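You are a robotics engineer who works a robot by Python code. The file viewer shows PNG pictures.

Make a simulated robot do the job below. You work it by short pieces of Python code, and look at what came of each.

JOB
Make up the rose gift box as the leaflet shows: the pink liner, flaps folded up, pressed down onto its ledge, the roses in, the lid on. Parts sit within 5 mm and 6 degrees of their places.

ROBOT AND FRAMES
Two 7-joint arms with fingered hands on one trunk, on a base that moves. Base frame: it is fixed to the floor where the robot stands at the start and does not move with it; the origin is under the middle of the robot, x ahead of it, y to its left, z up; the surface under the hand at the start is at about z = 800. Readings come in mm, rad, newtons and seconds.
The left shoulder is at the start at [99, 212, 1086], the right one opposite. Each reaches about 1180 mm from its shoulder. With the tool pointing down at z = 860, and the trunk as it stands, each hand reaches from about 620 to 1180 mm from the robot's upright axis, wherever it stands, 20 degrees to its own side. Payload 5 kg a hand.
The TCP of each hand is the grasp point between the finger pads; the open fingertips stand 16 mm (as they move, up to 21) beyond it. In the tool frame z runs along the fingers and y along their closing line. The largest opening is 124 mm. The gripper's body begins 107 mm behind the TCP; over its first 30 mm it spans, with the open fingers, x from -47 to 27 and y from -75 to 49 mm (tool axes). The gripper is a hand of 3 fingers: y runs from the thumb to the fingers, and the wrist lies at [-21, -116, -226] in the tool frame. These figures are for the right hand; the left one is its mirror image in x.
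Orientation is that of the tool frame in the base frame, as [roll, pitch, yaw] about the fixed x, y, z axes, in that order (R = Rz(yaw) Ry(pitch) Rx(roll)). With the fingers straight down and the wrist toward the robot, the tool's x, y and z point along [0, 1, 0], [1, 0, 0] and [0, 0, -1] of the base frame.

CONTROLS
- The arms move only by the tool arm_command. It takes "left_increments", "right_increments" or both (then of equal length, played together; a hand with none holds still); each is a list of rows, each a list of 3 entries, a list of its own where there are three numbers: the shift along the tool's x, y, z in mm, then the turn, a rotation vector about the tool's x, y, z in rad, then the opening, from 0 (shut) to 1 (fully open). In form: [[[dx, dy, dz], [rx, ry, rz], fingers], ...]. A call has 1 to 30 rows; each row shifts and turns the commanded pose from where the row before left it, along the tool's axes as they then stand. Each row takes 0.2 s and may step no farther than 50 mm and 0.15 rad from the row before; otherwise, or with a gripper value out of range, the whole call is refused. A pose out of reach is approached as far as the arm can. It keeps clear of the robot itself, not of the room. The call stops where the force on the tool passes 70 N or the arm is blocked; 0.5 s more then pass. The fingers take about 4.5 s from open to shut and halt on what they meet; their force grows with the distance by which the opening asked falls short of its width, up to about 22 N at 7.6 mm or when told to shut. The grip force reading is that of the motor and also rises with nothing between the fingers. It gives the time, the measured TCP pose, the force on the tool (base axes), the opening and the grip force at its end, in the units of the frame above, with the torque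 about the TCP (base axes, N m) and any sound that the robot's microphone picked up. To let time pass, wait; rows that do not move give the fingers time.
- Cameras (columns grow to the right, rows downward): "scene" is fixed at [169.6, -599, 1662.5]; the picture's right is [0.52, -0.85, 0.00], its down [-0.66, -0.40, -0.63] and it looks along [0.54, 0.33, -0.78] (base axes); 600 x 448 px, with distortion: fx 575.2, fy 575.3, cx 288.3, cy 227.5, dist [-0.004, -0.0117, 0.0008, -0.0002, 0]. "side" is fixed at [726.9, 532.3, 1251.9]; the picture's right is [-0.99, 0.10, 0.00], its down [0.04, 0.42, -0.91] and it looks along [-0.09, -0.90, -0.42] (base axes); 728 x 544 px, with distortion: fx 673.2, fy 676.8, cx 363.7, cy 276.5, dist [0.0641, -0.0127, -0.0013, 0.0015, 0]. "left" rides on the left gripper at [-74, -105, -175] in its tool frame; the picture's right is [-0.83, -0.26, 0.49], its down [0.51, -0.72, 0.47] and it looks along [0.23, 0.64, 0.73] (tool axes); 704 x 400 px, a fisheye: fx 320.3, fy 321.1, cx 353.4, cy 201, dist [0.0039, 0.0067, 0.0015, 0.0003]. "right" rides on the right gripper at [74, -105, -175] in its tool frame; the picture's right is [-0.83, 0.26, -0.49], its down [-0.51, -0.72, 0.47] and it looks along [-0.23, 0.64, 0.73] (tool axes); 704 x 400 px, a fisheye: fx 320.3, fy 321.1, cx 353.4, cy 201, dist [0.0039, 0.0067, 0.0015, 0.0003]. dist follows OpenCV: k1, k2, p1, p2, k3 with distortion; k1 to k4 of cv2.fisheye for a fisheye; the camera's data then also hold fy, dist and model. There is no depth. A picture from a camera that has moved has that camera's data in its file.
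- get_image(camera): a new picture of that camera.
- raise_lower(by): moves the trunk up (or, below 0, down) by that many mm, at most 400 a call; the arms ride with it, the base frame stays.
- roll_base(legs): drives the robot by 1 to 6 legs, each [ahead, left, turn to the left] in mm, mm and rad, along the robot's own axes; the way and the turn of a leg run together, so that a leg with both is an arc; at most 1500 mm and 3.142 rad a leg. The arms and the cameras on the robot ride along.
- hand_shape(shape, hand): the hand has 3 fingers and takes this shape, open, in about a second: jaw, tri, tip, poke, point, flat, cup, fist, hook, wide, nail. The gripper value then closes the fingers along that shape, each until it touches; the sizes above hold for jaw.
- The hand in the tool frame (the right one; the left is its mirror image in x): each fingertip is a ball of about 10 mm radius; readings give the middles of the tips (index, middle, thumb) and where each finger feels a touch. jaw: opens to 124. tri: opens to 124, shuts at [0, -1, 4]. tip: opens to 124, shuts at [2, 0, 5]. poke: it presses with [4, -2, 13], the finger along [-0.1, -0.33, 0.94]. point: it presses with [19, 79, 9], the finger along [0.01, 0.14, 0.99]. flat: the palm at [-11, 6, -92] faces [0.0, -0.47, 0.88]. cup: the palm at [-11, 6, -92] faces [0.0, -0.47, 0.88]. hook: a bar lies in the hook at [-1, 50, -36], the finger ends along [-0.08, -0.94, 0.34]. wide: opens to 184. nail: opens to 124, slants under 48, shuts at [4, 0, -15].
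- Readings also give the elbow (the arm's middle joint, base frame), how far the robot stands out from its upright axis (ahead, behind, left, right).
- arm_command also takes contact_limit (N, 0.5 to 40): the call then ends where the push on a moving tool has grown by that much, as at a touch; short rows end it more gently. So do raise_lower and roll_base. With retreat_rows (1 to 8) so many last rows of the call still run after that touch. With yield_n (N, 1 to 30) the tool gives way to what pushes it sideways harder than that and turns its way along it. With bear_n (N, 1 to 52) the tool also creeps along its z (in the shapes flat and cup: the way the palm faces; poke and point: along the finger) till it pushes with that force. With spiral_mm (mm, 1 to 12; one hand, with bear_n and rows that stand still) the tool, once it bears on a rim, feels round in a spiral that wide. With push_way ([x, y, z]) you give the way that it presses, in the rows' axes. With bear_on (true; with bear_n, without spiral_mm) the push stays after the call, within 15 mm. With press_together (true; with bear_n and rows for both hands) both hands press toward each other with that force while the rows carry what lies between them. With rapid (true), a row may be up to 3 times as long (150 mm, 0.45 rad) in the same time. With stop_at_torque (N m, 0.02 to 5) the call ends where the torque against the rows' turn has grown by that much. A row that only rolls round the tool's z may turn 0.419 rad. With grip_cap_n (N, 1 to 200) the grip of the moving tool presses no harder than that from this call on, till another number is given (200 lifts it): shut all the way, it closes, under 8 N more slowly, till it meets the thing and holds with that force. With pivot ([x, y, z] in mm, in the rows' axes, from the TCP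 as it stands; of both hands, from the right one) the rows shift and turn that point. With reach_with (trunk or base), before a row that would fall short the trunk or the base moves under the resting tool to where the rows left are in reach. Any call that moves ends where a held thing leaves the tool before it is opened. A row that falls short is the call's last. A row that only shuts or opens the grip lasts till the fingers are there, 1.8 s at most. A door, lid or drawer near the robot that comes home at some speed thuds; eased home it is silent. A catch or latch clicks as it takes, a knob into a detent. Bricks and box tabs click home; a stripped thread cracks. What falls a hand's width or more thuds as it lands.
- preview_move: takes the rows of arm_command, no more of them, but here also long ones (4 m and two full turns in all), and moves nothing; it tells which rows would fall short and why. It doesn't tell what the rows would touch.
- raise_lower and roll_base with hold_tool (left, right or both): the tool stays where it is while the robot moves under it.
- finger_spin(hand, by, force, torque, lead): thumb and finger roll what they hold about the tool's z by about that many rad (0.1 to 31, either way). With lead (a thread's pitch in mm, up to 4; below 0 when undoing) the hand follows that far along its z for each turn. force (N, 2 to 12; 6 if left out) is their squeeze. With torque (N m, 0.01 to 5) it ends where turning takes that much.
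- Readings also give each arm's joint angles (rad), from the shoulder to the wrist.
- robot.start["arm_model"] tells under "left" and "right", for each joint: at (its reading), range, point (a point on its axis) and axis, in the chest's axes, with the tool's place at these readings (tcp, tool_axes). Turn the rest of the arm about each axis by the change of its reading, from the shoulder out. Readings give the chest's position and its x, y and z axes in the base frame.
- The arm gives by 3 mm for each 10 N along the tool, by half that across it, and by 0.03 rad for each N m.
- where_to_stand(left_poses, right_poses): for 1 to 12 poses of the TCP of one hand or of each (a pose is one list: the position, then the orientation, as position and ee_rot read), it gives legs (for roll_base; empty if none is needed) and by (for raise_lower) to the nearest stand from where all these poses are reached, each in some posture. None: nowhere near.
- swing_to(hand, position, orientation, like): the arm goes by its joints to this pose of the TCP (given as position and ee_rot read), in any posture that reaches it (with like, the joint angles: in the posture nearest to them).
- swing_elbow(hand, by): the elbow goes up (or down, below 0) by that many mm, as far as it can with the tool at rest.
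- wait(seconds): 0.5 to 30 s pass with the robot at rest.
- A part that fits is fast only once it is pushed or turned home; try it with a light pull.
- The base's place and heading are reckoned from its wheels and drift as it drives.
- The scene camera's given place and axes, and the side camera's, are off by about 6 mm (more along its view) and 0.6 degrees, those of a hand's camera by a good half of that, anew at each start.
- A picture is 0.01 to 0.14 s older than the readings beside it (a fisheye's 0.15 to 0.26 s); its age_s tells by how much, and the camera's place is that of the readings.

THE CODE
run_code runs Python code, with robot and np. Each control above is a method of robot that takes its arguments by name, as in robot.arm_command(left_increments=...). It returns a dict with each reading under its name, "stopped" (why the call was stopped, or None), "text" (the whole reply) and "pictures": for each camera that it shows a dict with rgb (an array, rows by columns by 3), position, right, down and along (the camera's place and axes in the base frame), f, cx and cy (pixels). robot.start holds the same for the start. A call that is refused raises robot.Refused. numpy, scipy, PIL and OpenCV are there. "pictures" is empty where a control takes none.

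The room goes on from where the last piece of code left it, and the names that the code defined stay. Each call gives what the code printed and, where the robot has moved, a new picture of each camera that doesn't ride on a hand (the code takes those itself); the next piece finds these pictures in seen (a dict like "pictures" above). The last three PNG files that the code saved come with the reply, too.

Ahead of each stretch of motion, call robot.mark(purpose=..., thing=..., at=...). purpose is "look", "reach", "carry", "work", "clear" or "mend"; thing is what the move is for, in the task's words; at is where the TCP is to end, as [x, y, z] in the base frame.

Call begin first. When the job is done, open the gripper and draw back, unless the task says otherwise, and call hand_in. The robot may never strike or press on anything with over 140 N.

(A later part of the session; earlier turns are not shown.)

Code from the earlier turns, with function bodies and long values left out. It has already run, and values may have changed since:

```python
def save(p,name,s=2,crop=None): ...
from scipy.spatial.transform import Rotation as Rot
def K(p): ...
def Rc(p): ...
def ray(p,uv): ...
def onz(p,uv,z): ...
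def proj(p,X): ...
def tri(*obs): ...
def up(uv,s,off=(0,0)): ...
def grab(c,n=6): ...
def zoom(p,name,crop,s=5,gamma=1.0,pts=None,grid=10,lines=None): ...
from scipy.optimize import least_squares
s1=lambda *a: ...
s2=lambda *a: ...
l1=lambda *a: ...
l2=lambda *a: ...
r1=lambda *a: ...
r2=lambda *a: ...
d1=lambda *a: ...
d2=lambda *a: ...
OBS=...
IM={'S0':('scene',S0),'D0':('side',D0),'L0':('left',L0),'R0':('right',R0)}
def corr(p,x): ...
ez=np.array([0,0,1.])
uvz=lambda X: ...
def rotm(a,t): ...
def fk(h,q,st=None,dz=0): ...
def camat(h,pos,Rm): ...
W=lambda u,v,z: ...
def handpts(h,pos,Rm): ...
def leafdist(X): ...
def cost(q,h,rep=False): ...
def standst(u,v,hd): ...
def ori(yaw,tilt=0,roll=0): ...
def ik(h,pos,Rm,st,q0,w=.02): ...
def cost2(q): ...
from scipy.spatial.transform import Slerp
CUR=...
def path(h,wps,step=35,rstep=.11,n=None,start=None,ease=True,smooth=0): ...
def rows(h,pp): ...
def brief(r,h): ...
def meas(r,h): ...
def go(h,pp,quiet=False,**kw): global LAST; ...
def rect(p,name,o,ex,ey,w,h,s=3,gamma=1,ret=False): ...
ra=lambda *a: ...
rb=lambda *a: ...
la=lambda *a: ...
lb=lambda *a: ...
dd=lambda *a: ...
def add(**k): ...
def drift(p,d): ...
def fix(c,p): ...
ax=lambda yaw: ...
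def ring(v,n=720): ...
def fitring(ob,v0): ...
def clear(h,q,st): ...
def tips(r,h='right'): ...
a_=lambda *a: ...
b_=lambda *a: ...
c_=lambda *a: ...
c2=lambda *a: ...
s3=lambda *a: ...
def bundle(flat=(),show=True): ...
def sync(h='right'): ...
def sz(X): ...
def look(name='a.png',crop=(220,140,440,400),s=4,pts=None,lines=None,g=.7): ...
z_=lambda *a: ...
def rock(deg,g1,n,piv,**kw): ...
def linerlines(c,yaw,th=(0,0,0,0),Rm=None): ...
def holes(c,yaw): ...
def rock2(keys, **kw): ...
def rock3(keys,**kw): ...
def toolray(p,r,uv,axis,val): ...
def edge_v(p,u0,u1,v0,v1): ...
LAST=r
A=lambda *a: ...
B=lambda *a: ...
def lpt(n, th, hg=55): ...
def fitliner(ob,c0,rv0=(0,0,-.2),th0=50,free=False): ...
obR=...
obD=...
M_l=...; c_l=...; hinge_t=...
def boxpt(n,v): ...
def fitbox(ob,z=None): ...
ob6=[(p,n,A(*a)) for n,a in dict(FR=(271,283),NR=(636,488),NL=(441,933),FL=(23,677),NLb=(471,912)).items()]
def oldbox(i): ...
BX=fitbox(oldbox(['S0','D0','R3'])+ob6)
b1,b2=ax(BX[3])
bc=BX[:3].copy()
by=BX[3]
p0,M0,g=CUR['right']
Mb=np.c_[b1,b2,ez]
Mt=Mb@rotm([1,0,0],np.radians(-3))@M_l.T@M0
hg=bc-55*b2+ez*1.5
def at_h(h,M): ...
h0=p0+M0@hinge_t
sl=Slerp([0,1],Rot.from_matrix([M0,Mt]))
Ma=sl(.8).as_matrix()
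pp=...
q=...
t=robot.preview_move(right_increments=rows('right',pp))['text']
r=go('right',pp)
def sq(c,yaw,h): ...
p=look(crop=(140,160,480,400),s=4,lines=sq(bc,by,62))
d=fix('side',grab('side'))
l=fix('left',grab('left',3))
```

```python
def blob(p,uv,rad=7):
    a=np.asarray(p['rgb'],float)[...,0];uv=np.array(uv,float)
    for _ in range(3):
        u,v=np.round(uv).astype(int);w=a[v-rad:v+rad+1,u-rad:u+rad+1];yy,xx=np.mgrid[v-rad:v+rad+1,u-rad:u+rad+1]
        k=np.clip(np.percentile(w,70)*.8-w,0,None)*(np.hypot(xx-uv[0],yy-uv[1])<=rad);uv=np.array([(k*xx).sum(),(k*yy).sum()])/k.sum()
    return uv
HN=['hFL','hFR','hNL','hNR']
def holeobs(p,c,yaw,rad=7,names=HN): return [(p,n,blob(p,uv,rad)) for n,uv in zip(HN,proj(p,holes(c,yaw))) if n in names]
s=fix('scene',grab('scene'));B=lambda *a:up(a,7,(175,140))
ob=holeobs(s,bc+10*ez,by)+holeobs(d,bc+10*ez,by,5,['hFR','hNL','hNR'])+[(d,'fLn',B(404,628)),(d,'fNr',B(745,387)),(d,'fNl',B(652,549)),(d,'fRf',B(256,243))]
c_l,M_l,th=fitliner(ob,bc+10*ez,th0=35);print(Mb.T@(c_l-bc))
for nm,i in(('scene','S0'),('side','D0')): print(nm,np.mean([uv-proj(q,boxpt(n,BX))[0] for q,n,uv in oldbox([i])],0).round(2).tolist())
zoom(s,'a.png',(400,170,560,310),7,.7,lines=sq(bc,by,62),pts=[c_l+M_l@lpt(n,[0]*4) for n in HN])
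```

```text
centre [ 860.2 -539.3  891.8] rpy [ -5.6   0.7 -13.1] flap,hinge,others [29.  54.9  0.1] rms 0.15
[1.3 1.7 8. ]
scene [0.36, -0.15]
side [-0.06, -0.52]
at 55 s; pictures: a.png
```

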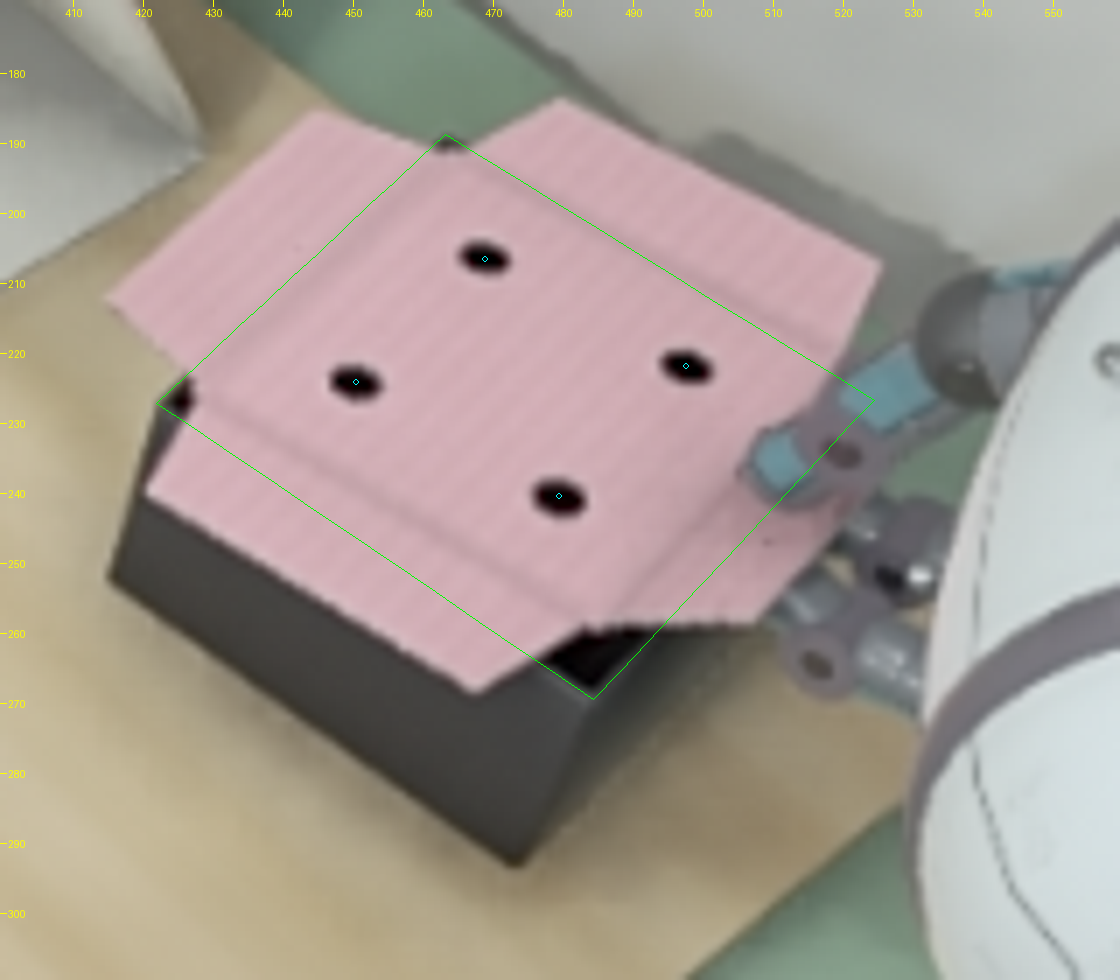

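```python
sync();p0,M0,g=CUR['right'];h0=c_l-55*M_l[:,1];ht=M0.T@(h0-p0)
M1=Mb@rotm([1,0,0],np.radians(-4.5))@M_l.T@M0;p1=bc-55.3*b2+1.3*ez-M1@ht
r=go('right',path('right',[(p1,M1)],n=4));
s=fix('scene',grab('scene',3));d=fix('side',grab('side',3))
c_l,M_l,_=fitliner(holeobs(s,bc+2*ez,by)+holeobs(d,bc+2*ez,by,5,['hFR','hNL','hNR']),bc);print(Mb.T@(c_l-bc))
if np.linalg.norm((c_l-bc)[:2])<1.6 and c_l[2]-bc[2]<3.5:
    robot.mark(purpose='clear',thing='pink liner',at=p1.tolist())
    r=go('right',[(p1,M1,.16)]);
    s=fix('scene',grab('scene',3));d=fix('side',grab('side',3))
    c_l,M_l,_=fitliner(holeobs(s,bc+2*ez,by)+holeobs(d,bc+2*ez,by,5,['hFR','hNL','hNR']),bc);print(Mb.T@(c_l-bc))
p=look(crop=(140,160,480,400),s=4,lines=sq(bc,by,62))
```

```text
stop None t 55.6 {'position': [839.7, -611.8, 898.7], 'ee_rot': [-2.331, 0.002, -0.289], 'force': [0.2, 0.0, 0.2], 'moment': [-0.02, 0.0, -0.03], 'opening': 7.7, 'grasp_force': 14.4, 'shape': 'jaw', 'fingertips': [[8.9, 12.0, 4.5], [-15.2, 13.2, 3.7], [1.1, -4.9, 0.8]], 'touch': [[9.4, 3.5, 1.9], [-15.7, 5.3, 1.7], [2.5, 3.6, 2.9]], 'joint angles': [-0.738, 2.414, 1.328, 1.229, 1.902, -1.463, 1.936], 'elbow': [353.3, -688.3, 1154.3]} {}
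centre [ 859.1 -541.3  885.4] rpy [  0.5  -0.1 -13.4] flap,hinge,others [50. 55.  0.] rms 0.14
[ 0.6 -0.4  1.6]
stop None t 57.1 {'position': [839.7, -611.8, 898.6], 'ee_rot': [-2.331, 0.002, -0.289], 'force': [-0.6, -0.2, -1.0], 'mean force': [-0.08, -0.18, 0.22], 'moment': [0.0, 0.0, 0.01], 'opening': 19.8, 'grasp_force': 0.1, 'shape': 'jaw', 'fingertips': [[9.3, 19.5, 5.1], [-16.1, 19.3, 4.5], [0.1, -19.7, 3.4]], 'joint angles': [-0.738, 2.414, 1.328, 1.229, 1.902, -1.464, 1.937], 'elbow': [353.3, -688.3, 1154.3]} {}
centre [ 859.4 -541.   885.1] rpy [ -0.   -0.3 -13.9] flap,hinge,others [50. 55.  0.] rms 0.18
[ 0.9 -0.1  1.3]
at 57 s; pictures: scene, side, a.png
```

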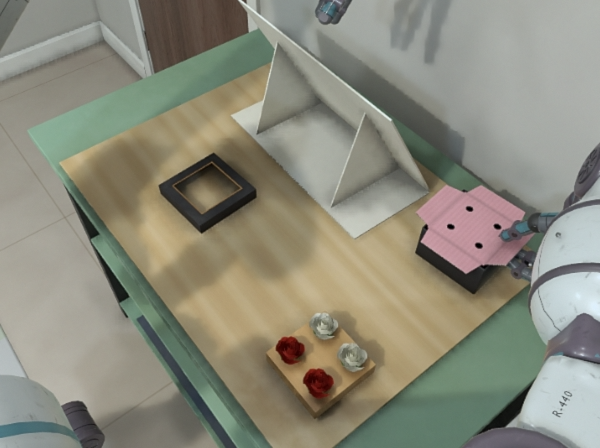

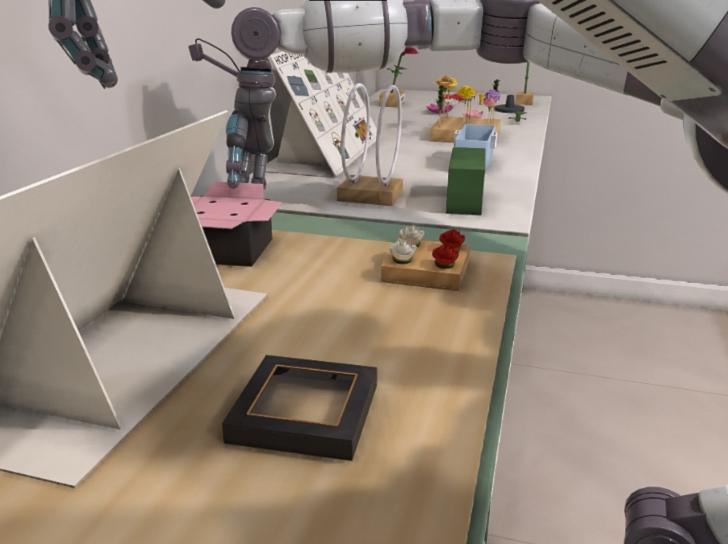

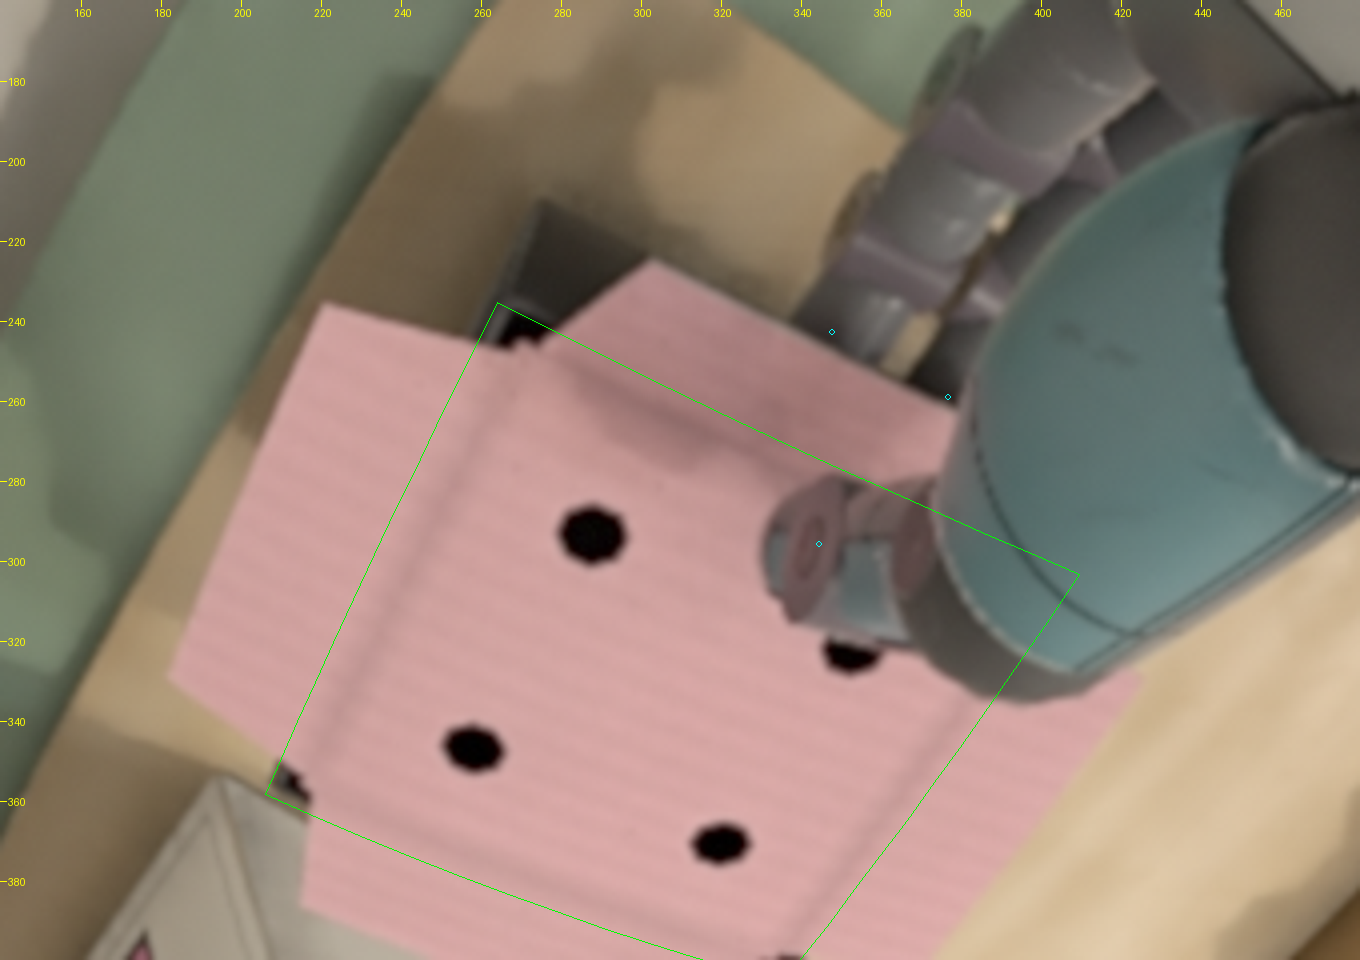

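```python
def check(pp,k=3):
    q=np.array(LAST['right_joint angles']);o=[]
    for a in pp[k-1::k]+pp[-1:]:
        q,e,m,el=ik('right',a[0],a[1],LAST,q,w=.003);c=clear('right',q,LAST);c['err']=-round(e);o.append(c)
    t=robot.preview_move(right_increments=rows('right',pp))['text'];print({k:min(c[k] for c in o) for k in o[0]},len(pp),t.split('\n')[0]);return 'every row' in t
sync();p0,M0,g=CUR['right'];fd=-b2*np.cos(.6)+ez*np.sin(.6)
Mp=ori(by-90,0);pc=bc+9*b2-3*b1+ez*(1.5+15.5)
pp=path('right',[(p0+40*fd,M0,.24),(p0+40*fd+ez*25+b2*12,Slerp([0,1],Rot.from_matrix([M0,Mp]))(.25).as_matrix(),.29),(pc+ez*9,Mp,.29)],step=18,rstep=.125,smooth=1)
if check(pp+[(pc-40*ez,Mp,.29)]):
    robot.mark(purpose='reach',thing='pink liner',at=pc.tolist())
    r=go('right',pp);print((tips(r)-bc)@Mb,clear('right',r['right_joint angles'],r))
    p=look(crop=(140,100,480,400),s=4,lines=sq(bc,by,62))
```

```text
{'leaf': 49, 'hoop': 93, 'green': 196, 'wall': 35, 'low': 1027, 'err': 0} 19 every row is in reach
stop None t 61.2 {'position': [856.6, -531.3, 910.7], 'ee_rot': [3.14, -0.008, 1.34], 'force': [-0.3, -0.1, 0.2], 'moment': [0.01, -0.02, 0.02], 'opening': 35.4, 'grasp_force': 0.1, 'shape': 'jaw', 'fingertips': [[9.5, 27.2, 4.8], [-15.7, 26.7, 5.0], [-0.7, -28.0, 3.1]], 'joint angles': [-0.675, 2.374, 1.297, 1.67, 1.272, -1.0, 0.876], 'elbow': [329.4, -696.9, 1172.5]} {}
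[[ 23.1  18.3  22.2]
 [ 22.7  -6.9  21.8]
 [-32.    8.   23.8]] {'leaf': 52, 'hoop': 124, 'green': 211, 'wall': 75, 'low': 1065}
at 61 s; pictures: scene, side, a.png
```

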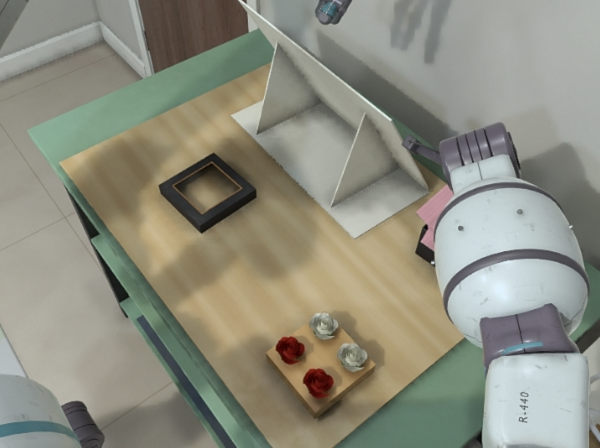

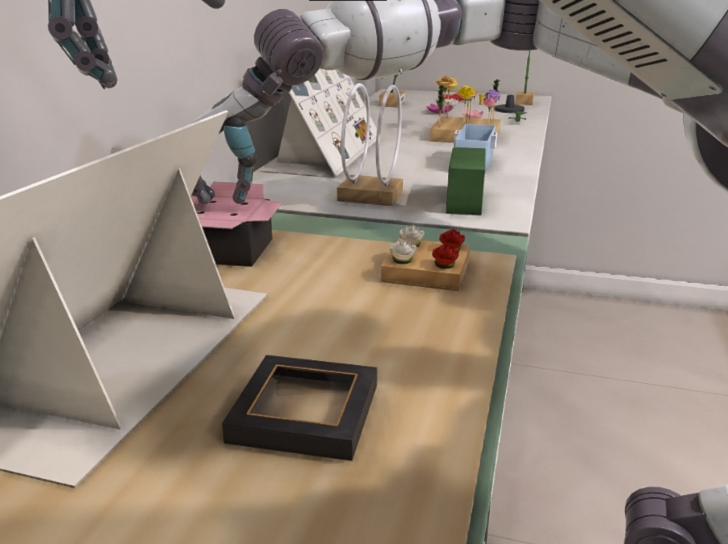

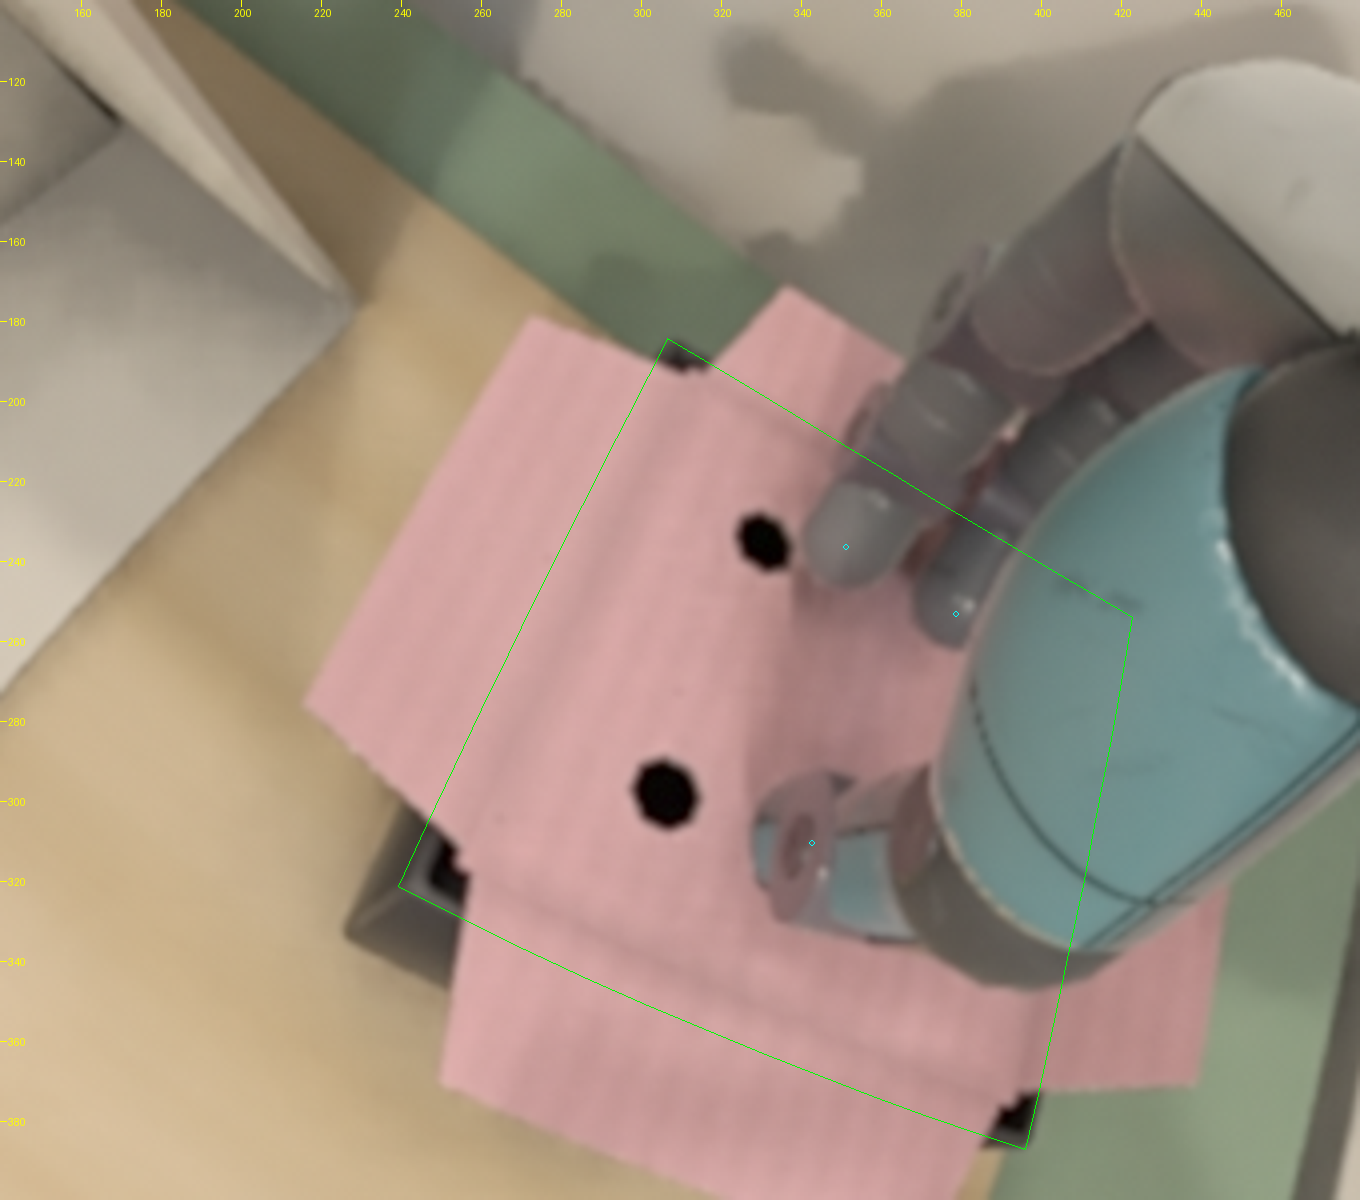

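```python
sync();p0,M0,g=CUR['right']
robot.mark(purpose='work',thing='pink liner flaps',at=(p0-ez*30).tolist())
pa=p0-2.5*b2-1.5*b1-ez*8
pp=path('right',[(pa,)],n=2,ease=False)+[(pa-ez*2*k,M0,g) for k in range(1,13)]
r=go('right',pp,contact_limit=40,grip_cap_n=200);print((tips(r)-bc)@Mb)
p=look(crop=(140,100,480,400),s=4,lines=sq(bc,by,62))
```

```text
stop None t 64.1 {'position': [854.0, -532.5, 895.6], 'ee_rot': [3.139, -0.01, 1.34], 'force': [0.9, -2.4, 26.4], 'moment': [0.21, 0.25, 0.05], 'opening': 37.6, 'grasp_force': 0.1, 'shape': 'jaw', 'fingertips': [[7.9, 27.1, 5.1], [-15.7, 26.7, 5.0], [0.6, -28.0, 2.8]], 'touch': [[14.3, 28.1, 15.6], None, [3.1, -31.6, 15.9]], 'joint angles': [-0.688, 2.372, 1.281, 1.672, 1.257, -0.972, 0.887], 'elbow': [334.3, -699.3, 1167.7]} {}
[[ 20.8  15.    6.9]
 [ 20.4  -8.6   6.7]
 [-34.3   7.5   9. ]]
at 64 s; pictures: scene, side, a.png
```

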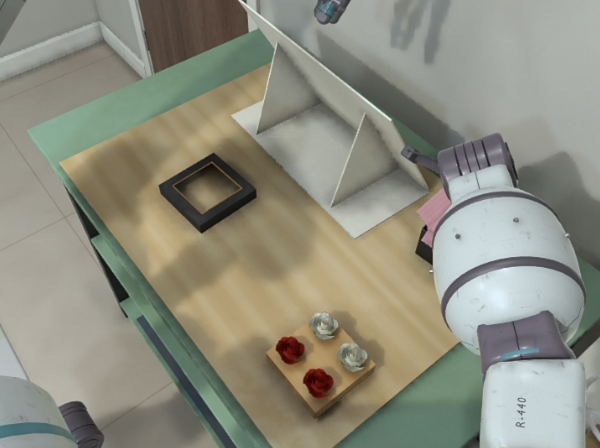

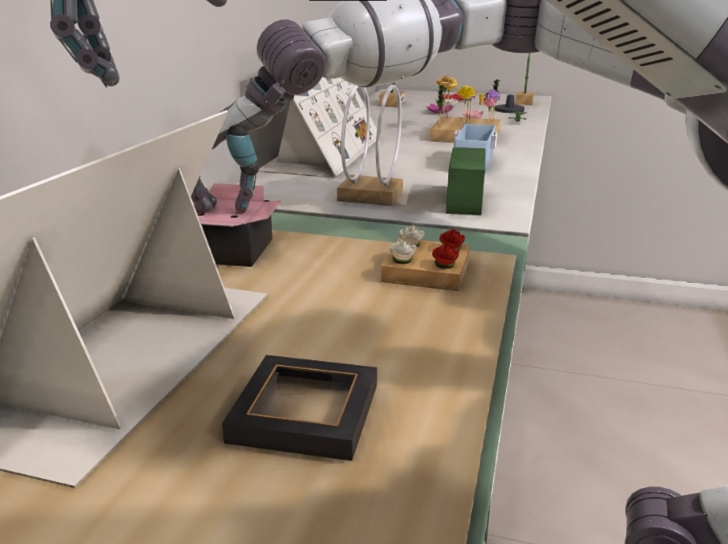

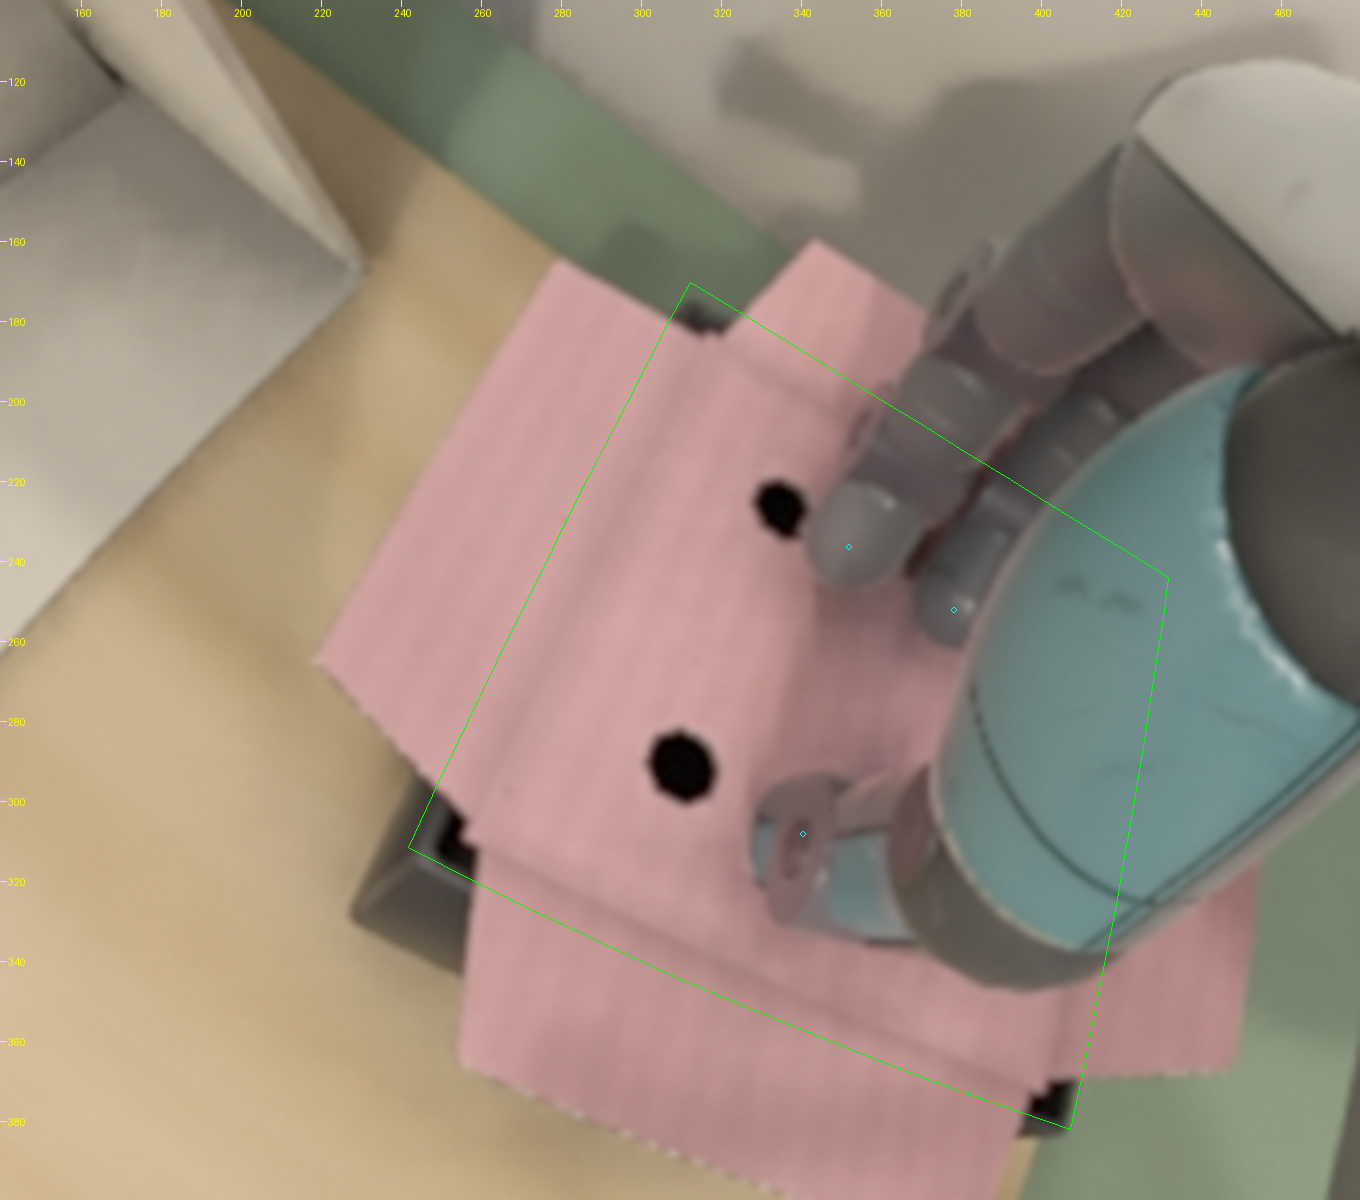

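```python
d=fix('side',grab('side'));l=fix('left',grab('left',3))
A=lambda *a:up(a,4,(140,100))
ob=[(p,n,A(*a)) for n,a in dict(hFL=(782,508),hNL=(683,766),fLf=(556,258),fLn=(313,659),fFl=(817,237),fNl=(459,1063),fRn=(1236,1062)).items()]
def fit4(ob,c0,th0=(30,15,15,15)):
    def f(v):
        M=Rot.from_rotvec(v[3:6]).as_matrix()
        return np.r_[np.concatenate([proj(p,v[:3]+M@lpt(n,v[6:]))[0]-uv for p,n,uv in ob]),(v[6:]-th0)*.002,v[3:5]*20]
    s=least_squares(f,np.r_[c0,0,0,-.23,th0]);v=s.x
    print(Mb.T@(v[:3]-bc),np.degrees(v[3:6]),'R F L N',v[6:],np.sqrt(np.mean(s.fun**2)).round(2));return v
v=fit4(ob,bc)
zoom(d,'b.png',(175,140,315,280),7,.7,lines=sq(bc,by,62));zoom(l,'c.png',(560,30,704,250),5,.7)
print(LAST['chest position'],LAST['left_position'])
```

```text
[ 0.3 -1.8 -4.4] [  1.6   0.4 -13.5] R F L N [43.2 12.9 10.5 11.3] 0.26
[179.8, -73.3, 1099.9] [866.7, -235.4, 1179.4]
at 64 s; pictures: b.png, c.png
```

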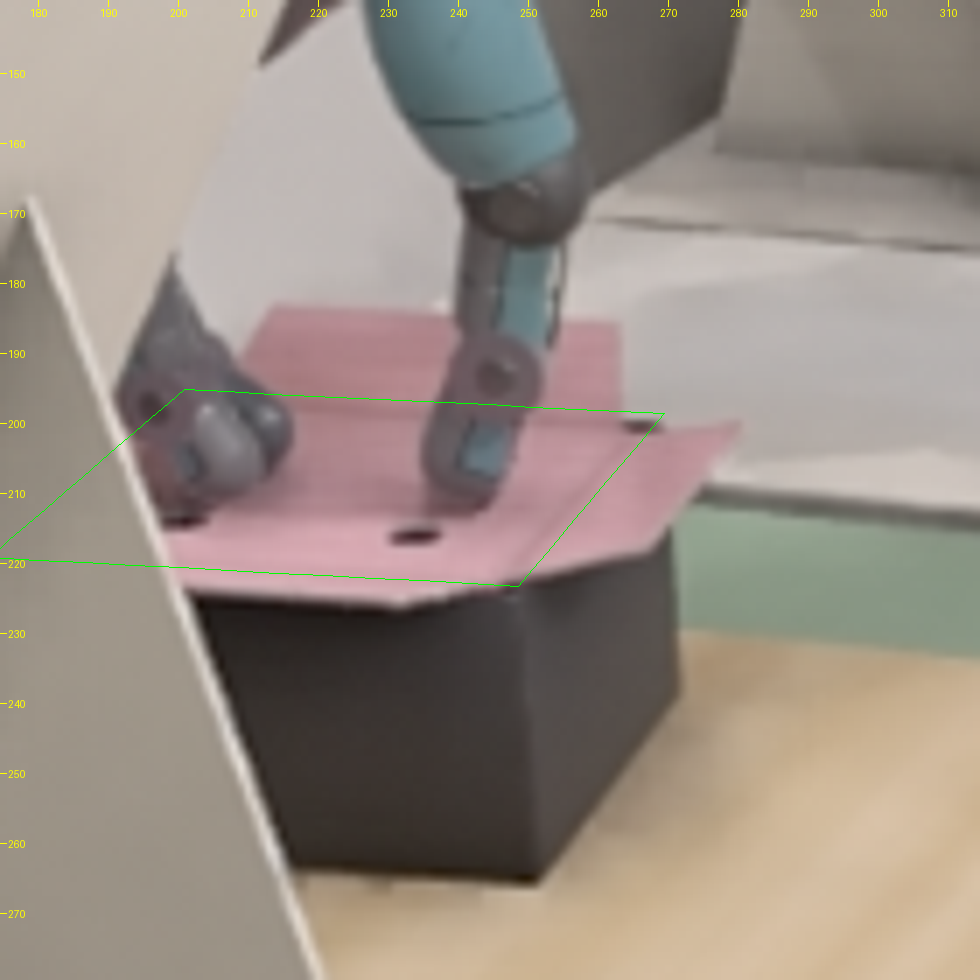

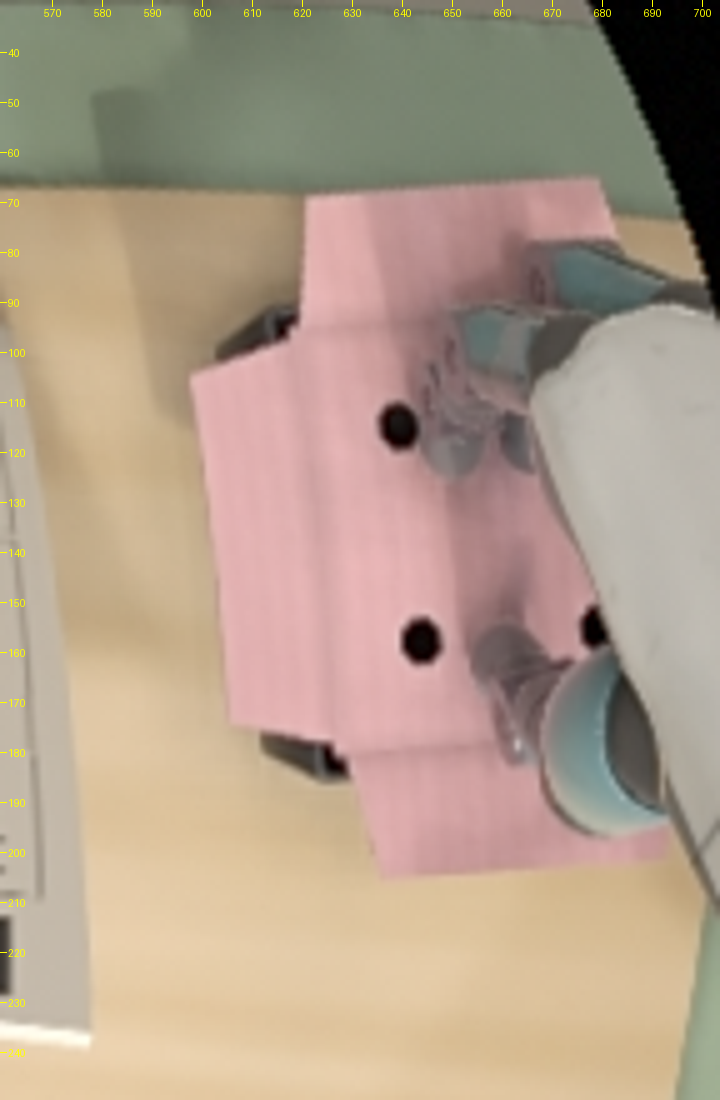

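```python
sync();p0,M0,g=CUR['right']
r=go('right',[(p0-ez*1.8*k,M0,g) for k in range(1,11)],contact_limit=30);print((tips(r)-bc)@Mb)
p=look(crop=(140,100,480,400),s=4,lines=sq(bc,by,62))
```

```text
stop None t 66.5 {'position': [853.7, -532.7, 861.2], 'ee_rot': [-3.138, -0.003, 1.34], 'force': [0.1, -0.2, 1.3], 'moment': [0.01, 0.02, -0.01], 'opening': 35.5, 'grasp_force': 0.1, 'shape': 'jaw', 'fingertips': [[7.9, 27.1, 5.1], [-15.6, 26.8, 4.4], [-0.2, -28.7, 4.0]], 'touch': [None, [-22.5, 24.6, 14.3], [4.5, -32.4, 17.2]], 'joint angles': [-0.726, 2.37, 1.276, 1.681, 1.208, -0.956, 0.915], 'elbow': [333.6, -700.7, 1153.3]} {}
[[ 20.5  14.7 -27.7]
 [ 20.3  -8.8 -27.1]
 [-35.3   6.4 -26.5]]
at 67 s; pictures: scene, side, a.png
```

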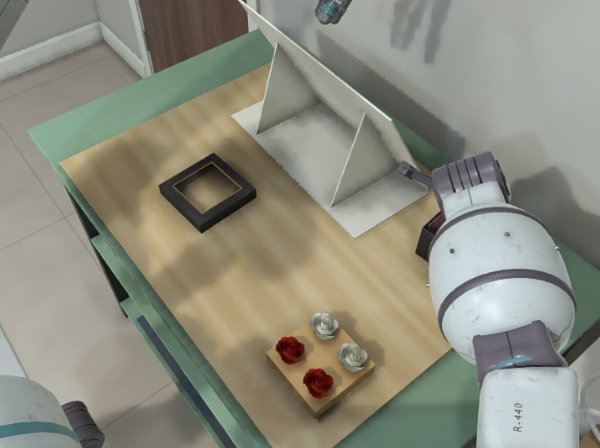

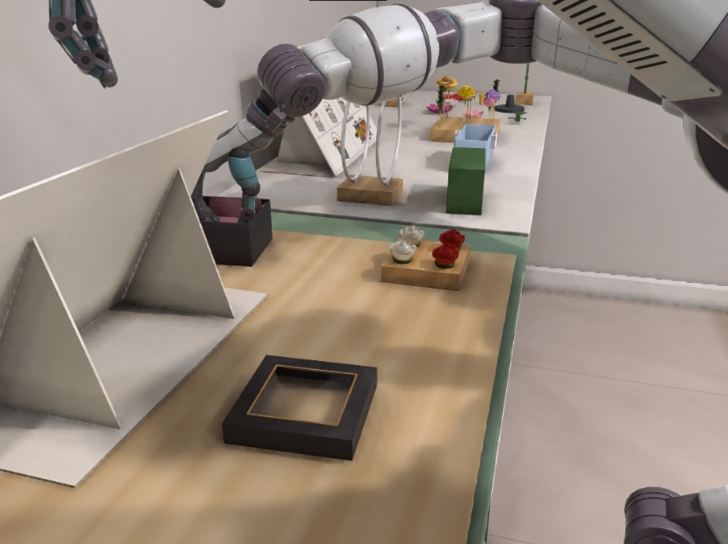

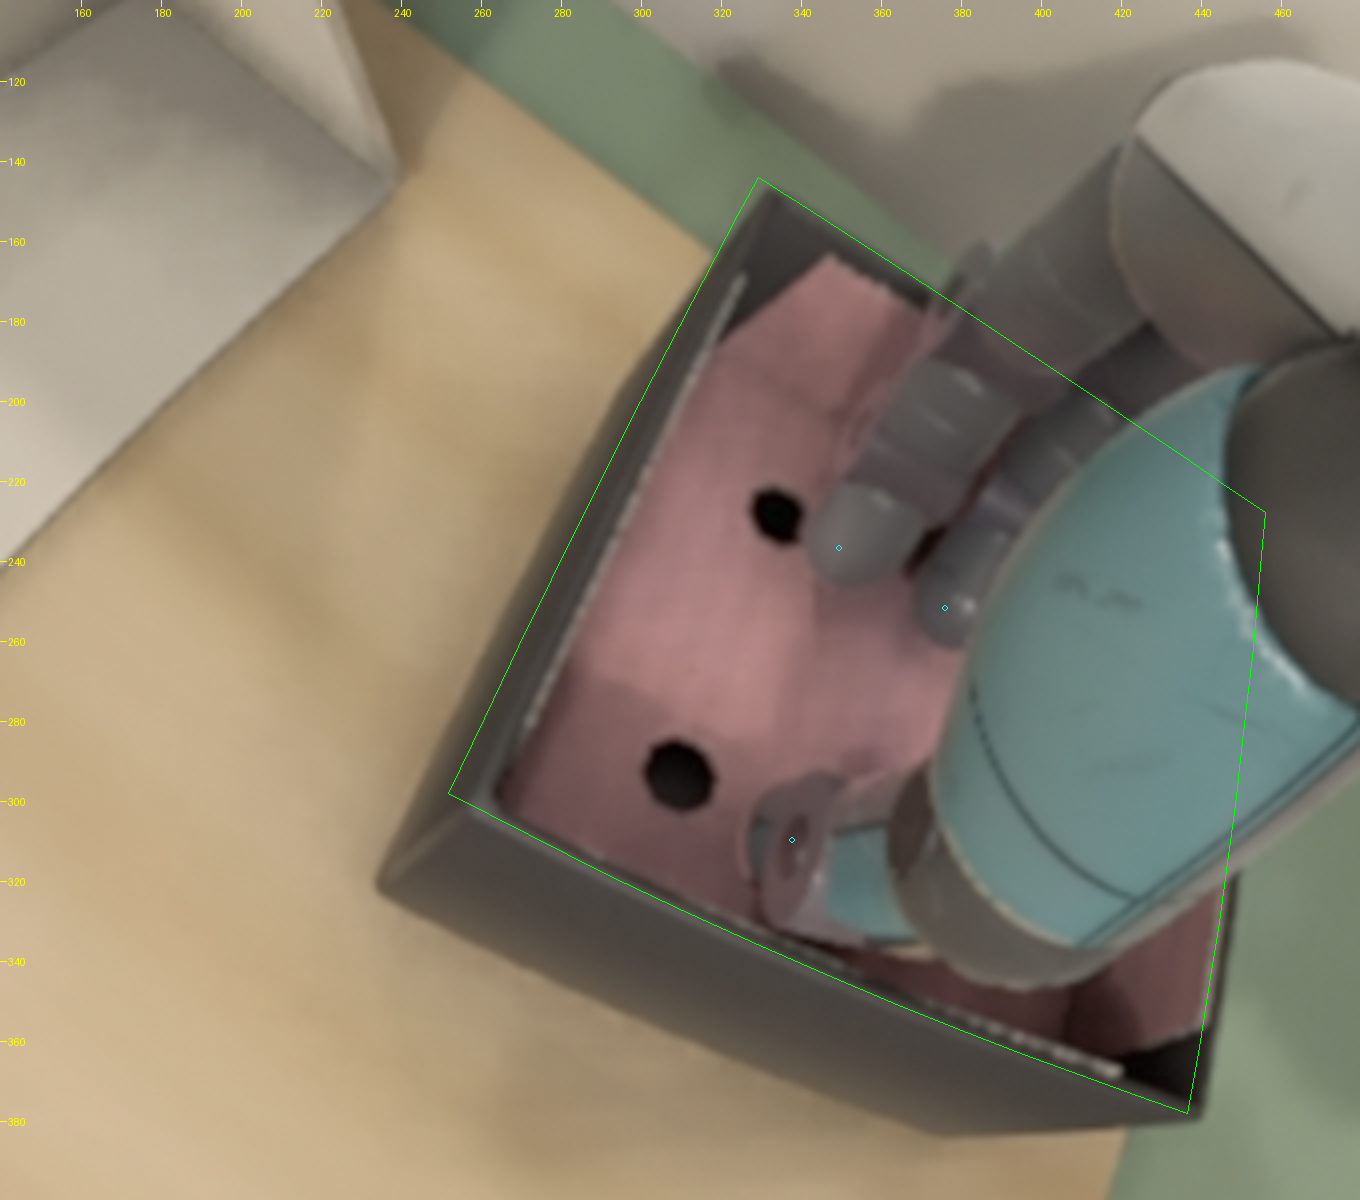

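```python
sync();p0,M0,g=CUR['right']
robot.mark(purpose='work',thing='pink liner',at=(p0-ez*4).tolist())
r=go('right',[(p0-ez*2*k,M0,g) for k in range(1,9)],contact_limit=13);print((tips(r)-bc)@Mb)
p=look(crop=(140,100,480,400),s=4,lines=sq(bc,by,62))
d=fix('side',grab('side'));l=fix('left',grab('left',3))
zoom(d,'b.png',(175,140,315,280),7,.7,lines=sq(bc,by,62));zoom(l,'c.png',(560,30,704,250),5,.7)
```

```text
stop stopped in row 7 (right hand): the force on the tool changed by as much as was asked; the commanded pose now lies on the row's line, as far along as the tool got t 68.4 {'position': [855.5, -533.3, 859.2], 'ee_rot': [-3.138, -0.003, 1.34], 'force': [-0.1, -0.1, 3.9], 'moment': [0.05, 0.0, 0.0], 'opening': 37.9, 'grasp_force': 0.1, 'shape': 'jaw', 'fingertips': [[8.4, 28.2, 4.6], [-16.3, 27.5, 4.2], [-0.3, -28.8, 2.2]], 'touch': [[12.8, 28.4, 16.6], None, [4.8, -33.8, 16.4]], 'joint angles': [-0.724, 2.374, 1.267, 1.676, 1.208, -0.949, 0.916], 'elbow': [334.7, -699.1, 1153.3]} {}
[[ 23.5  15.  -29.2]
 [ 22.9  -9.7 -28.9]
 [-33.5   6.1 -26.7]]
at 68 s; pictures: scene, side, a.png, b.png, c.png
```

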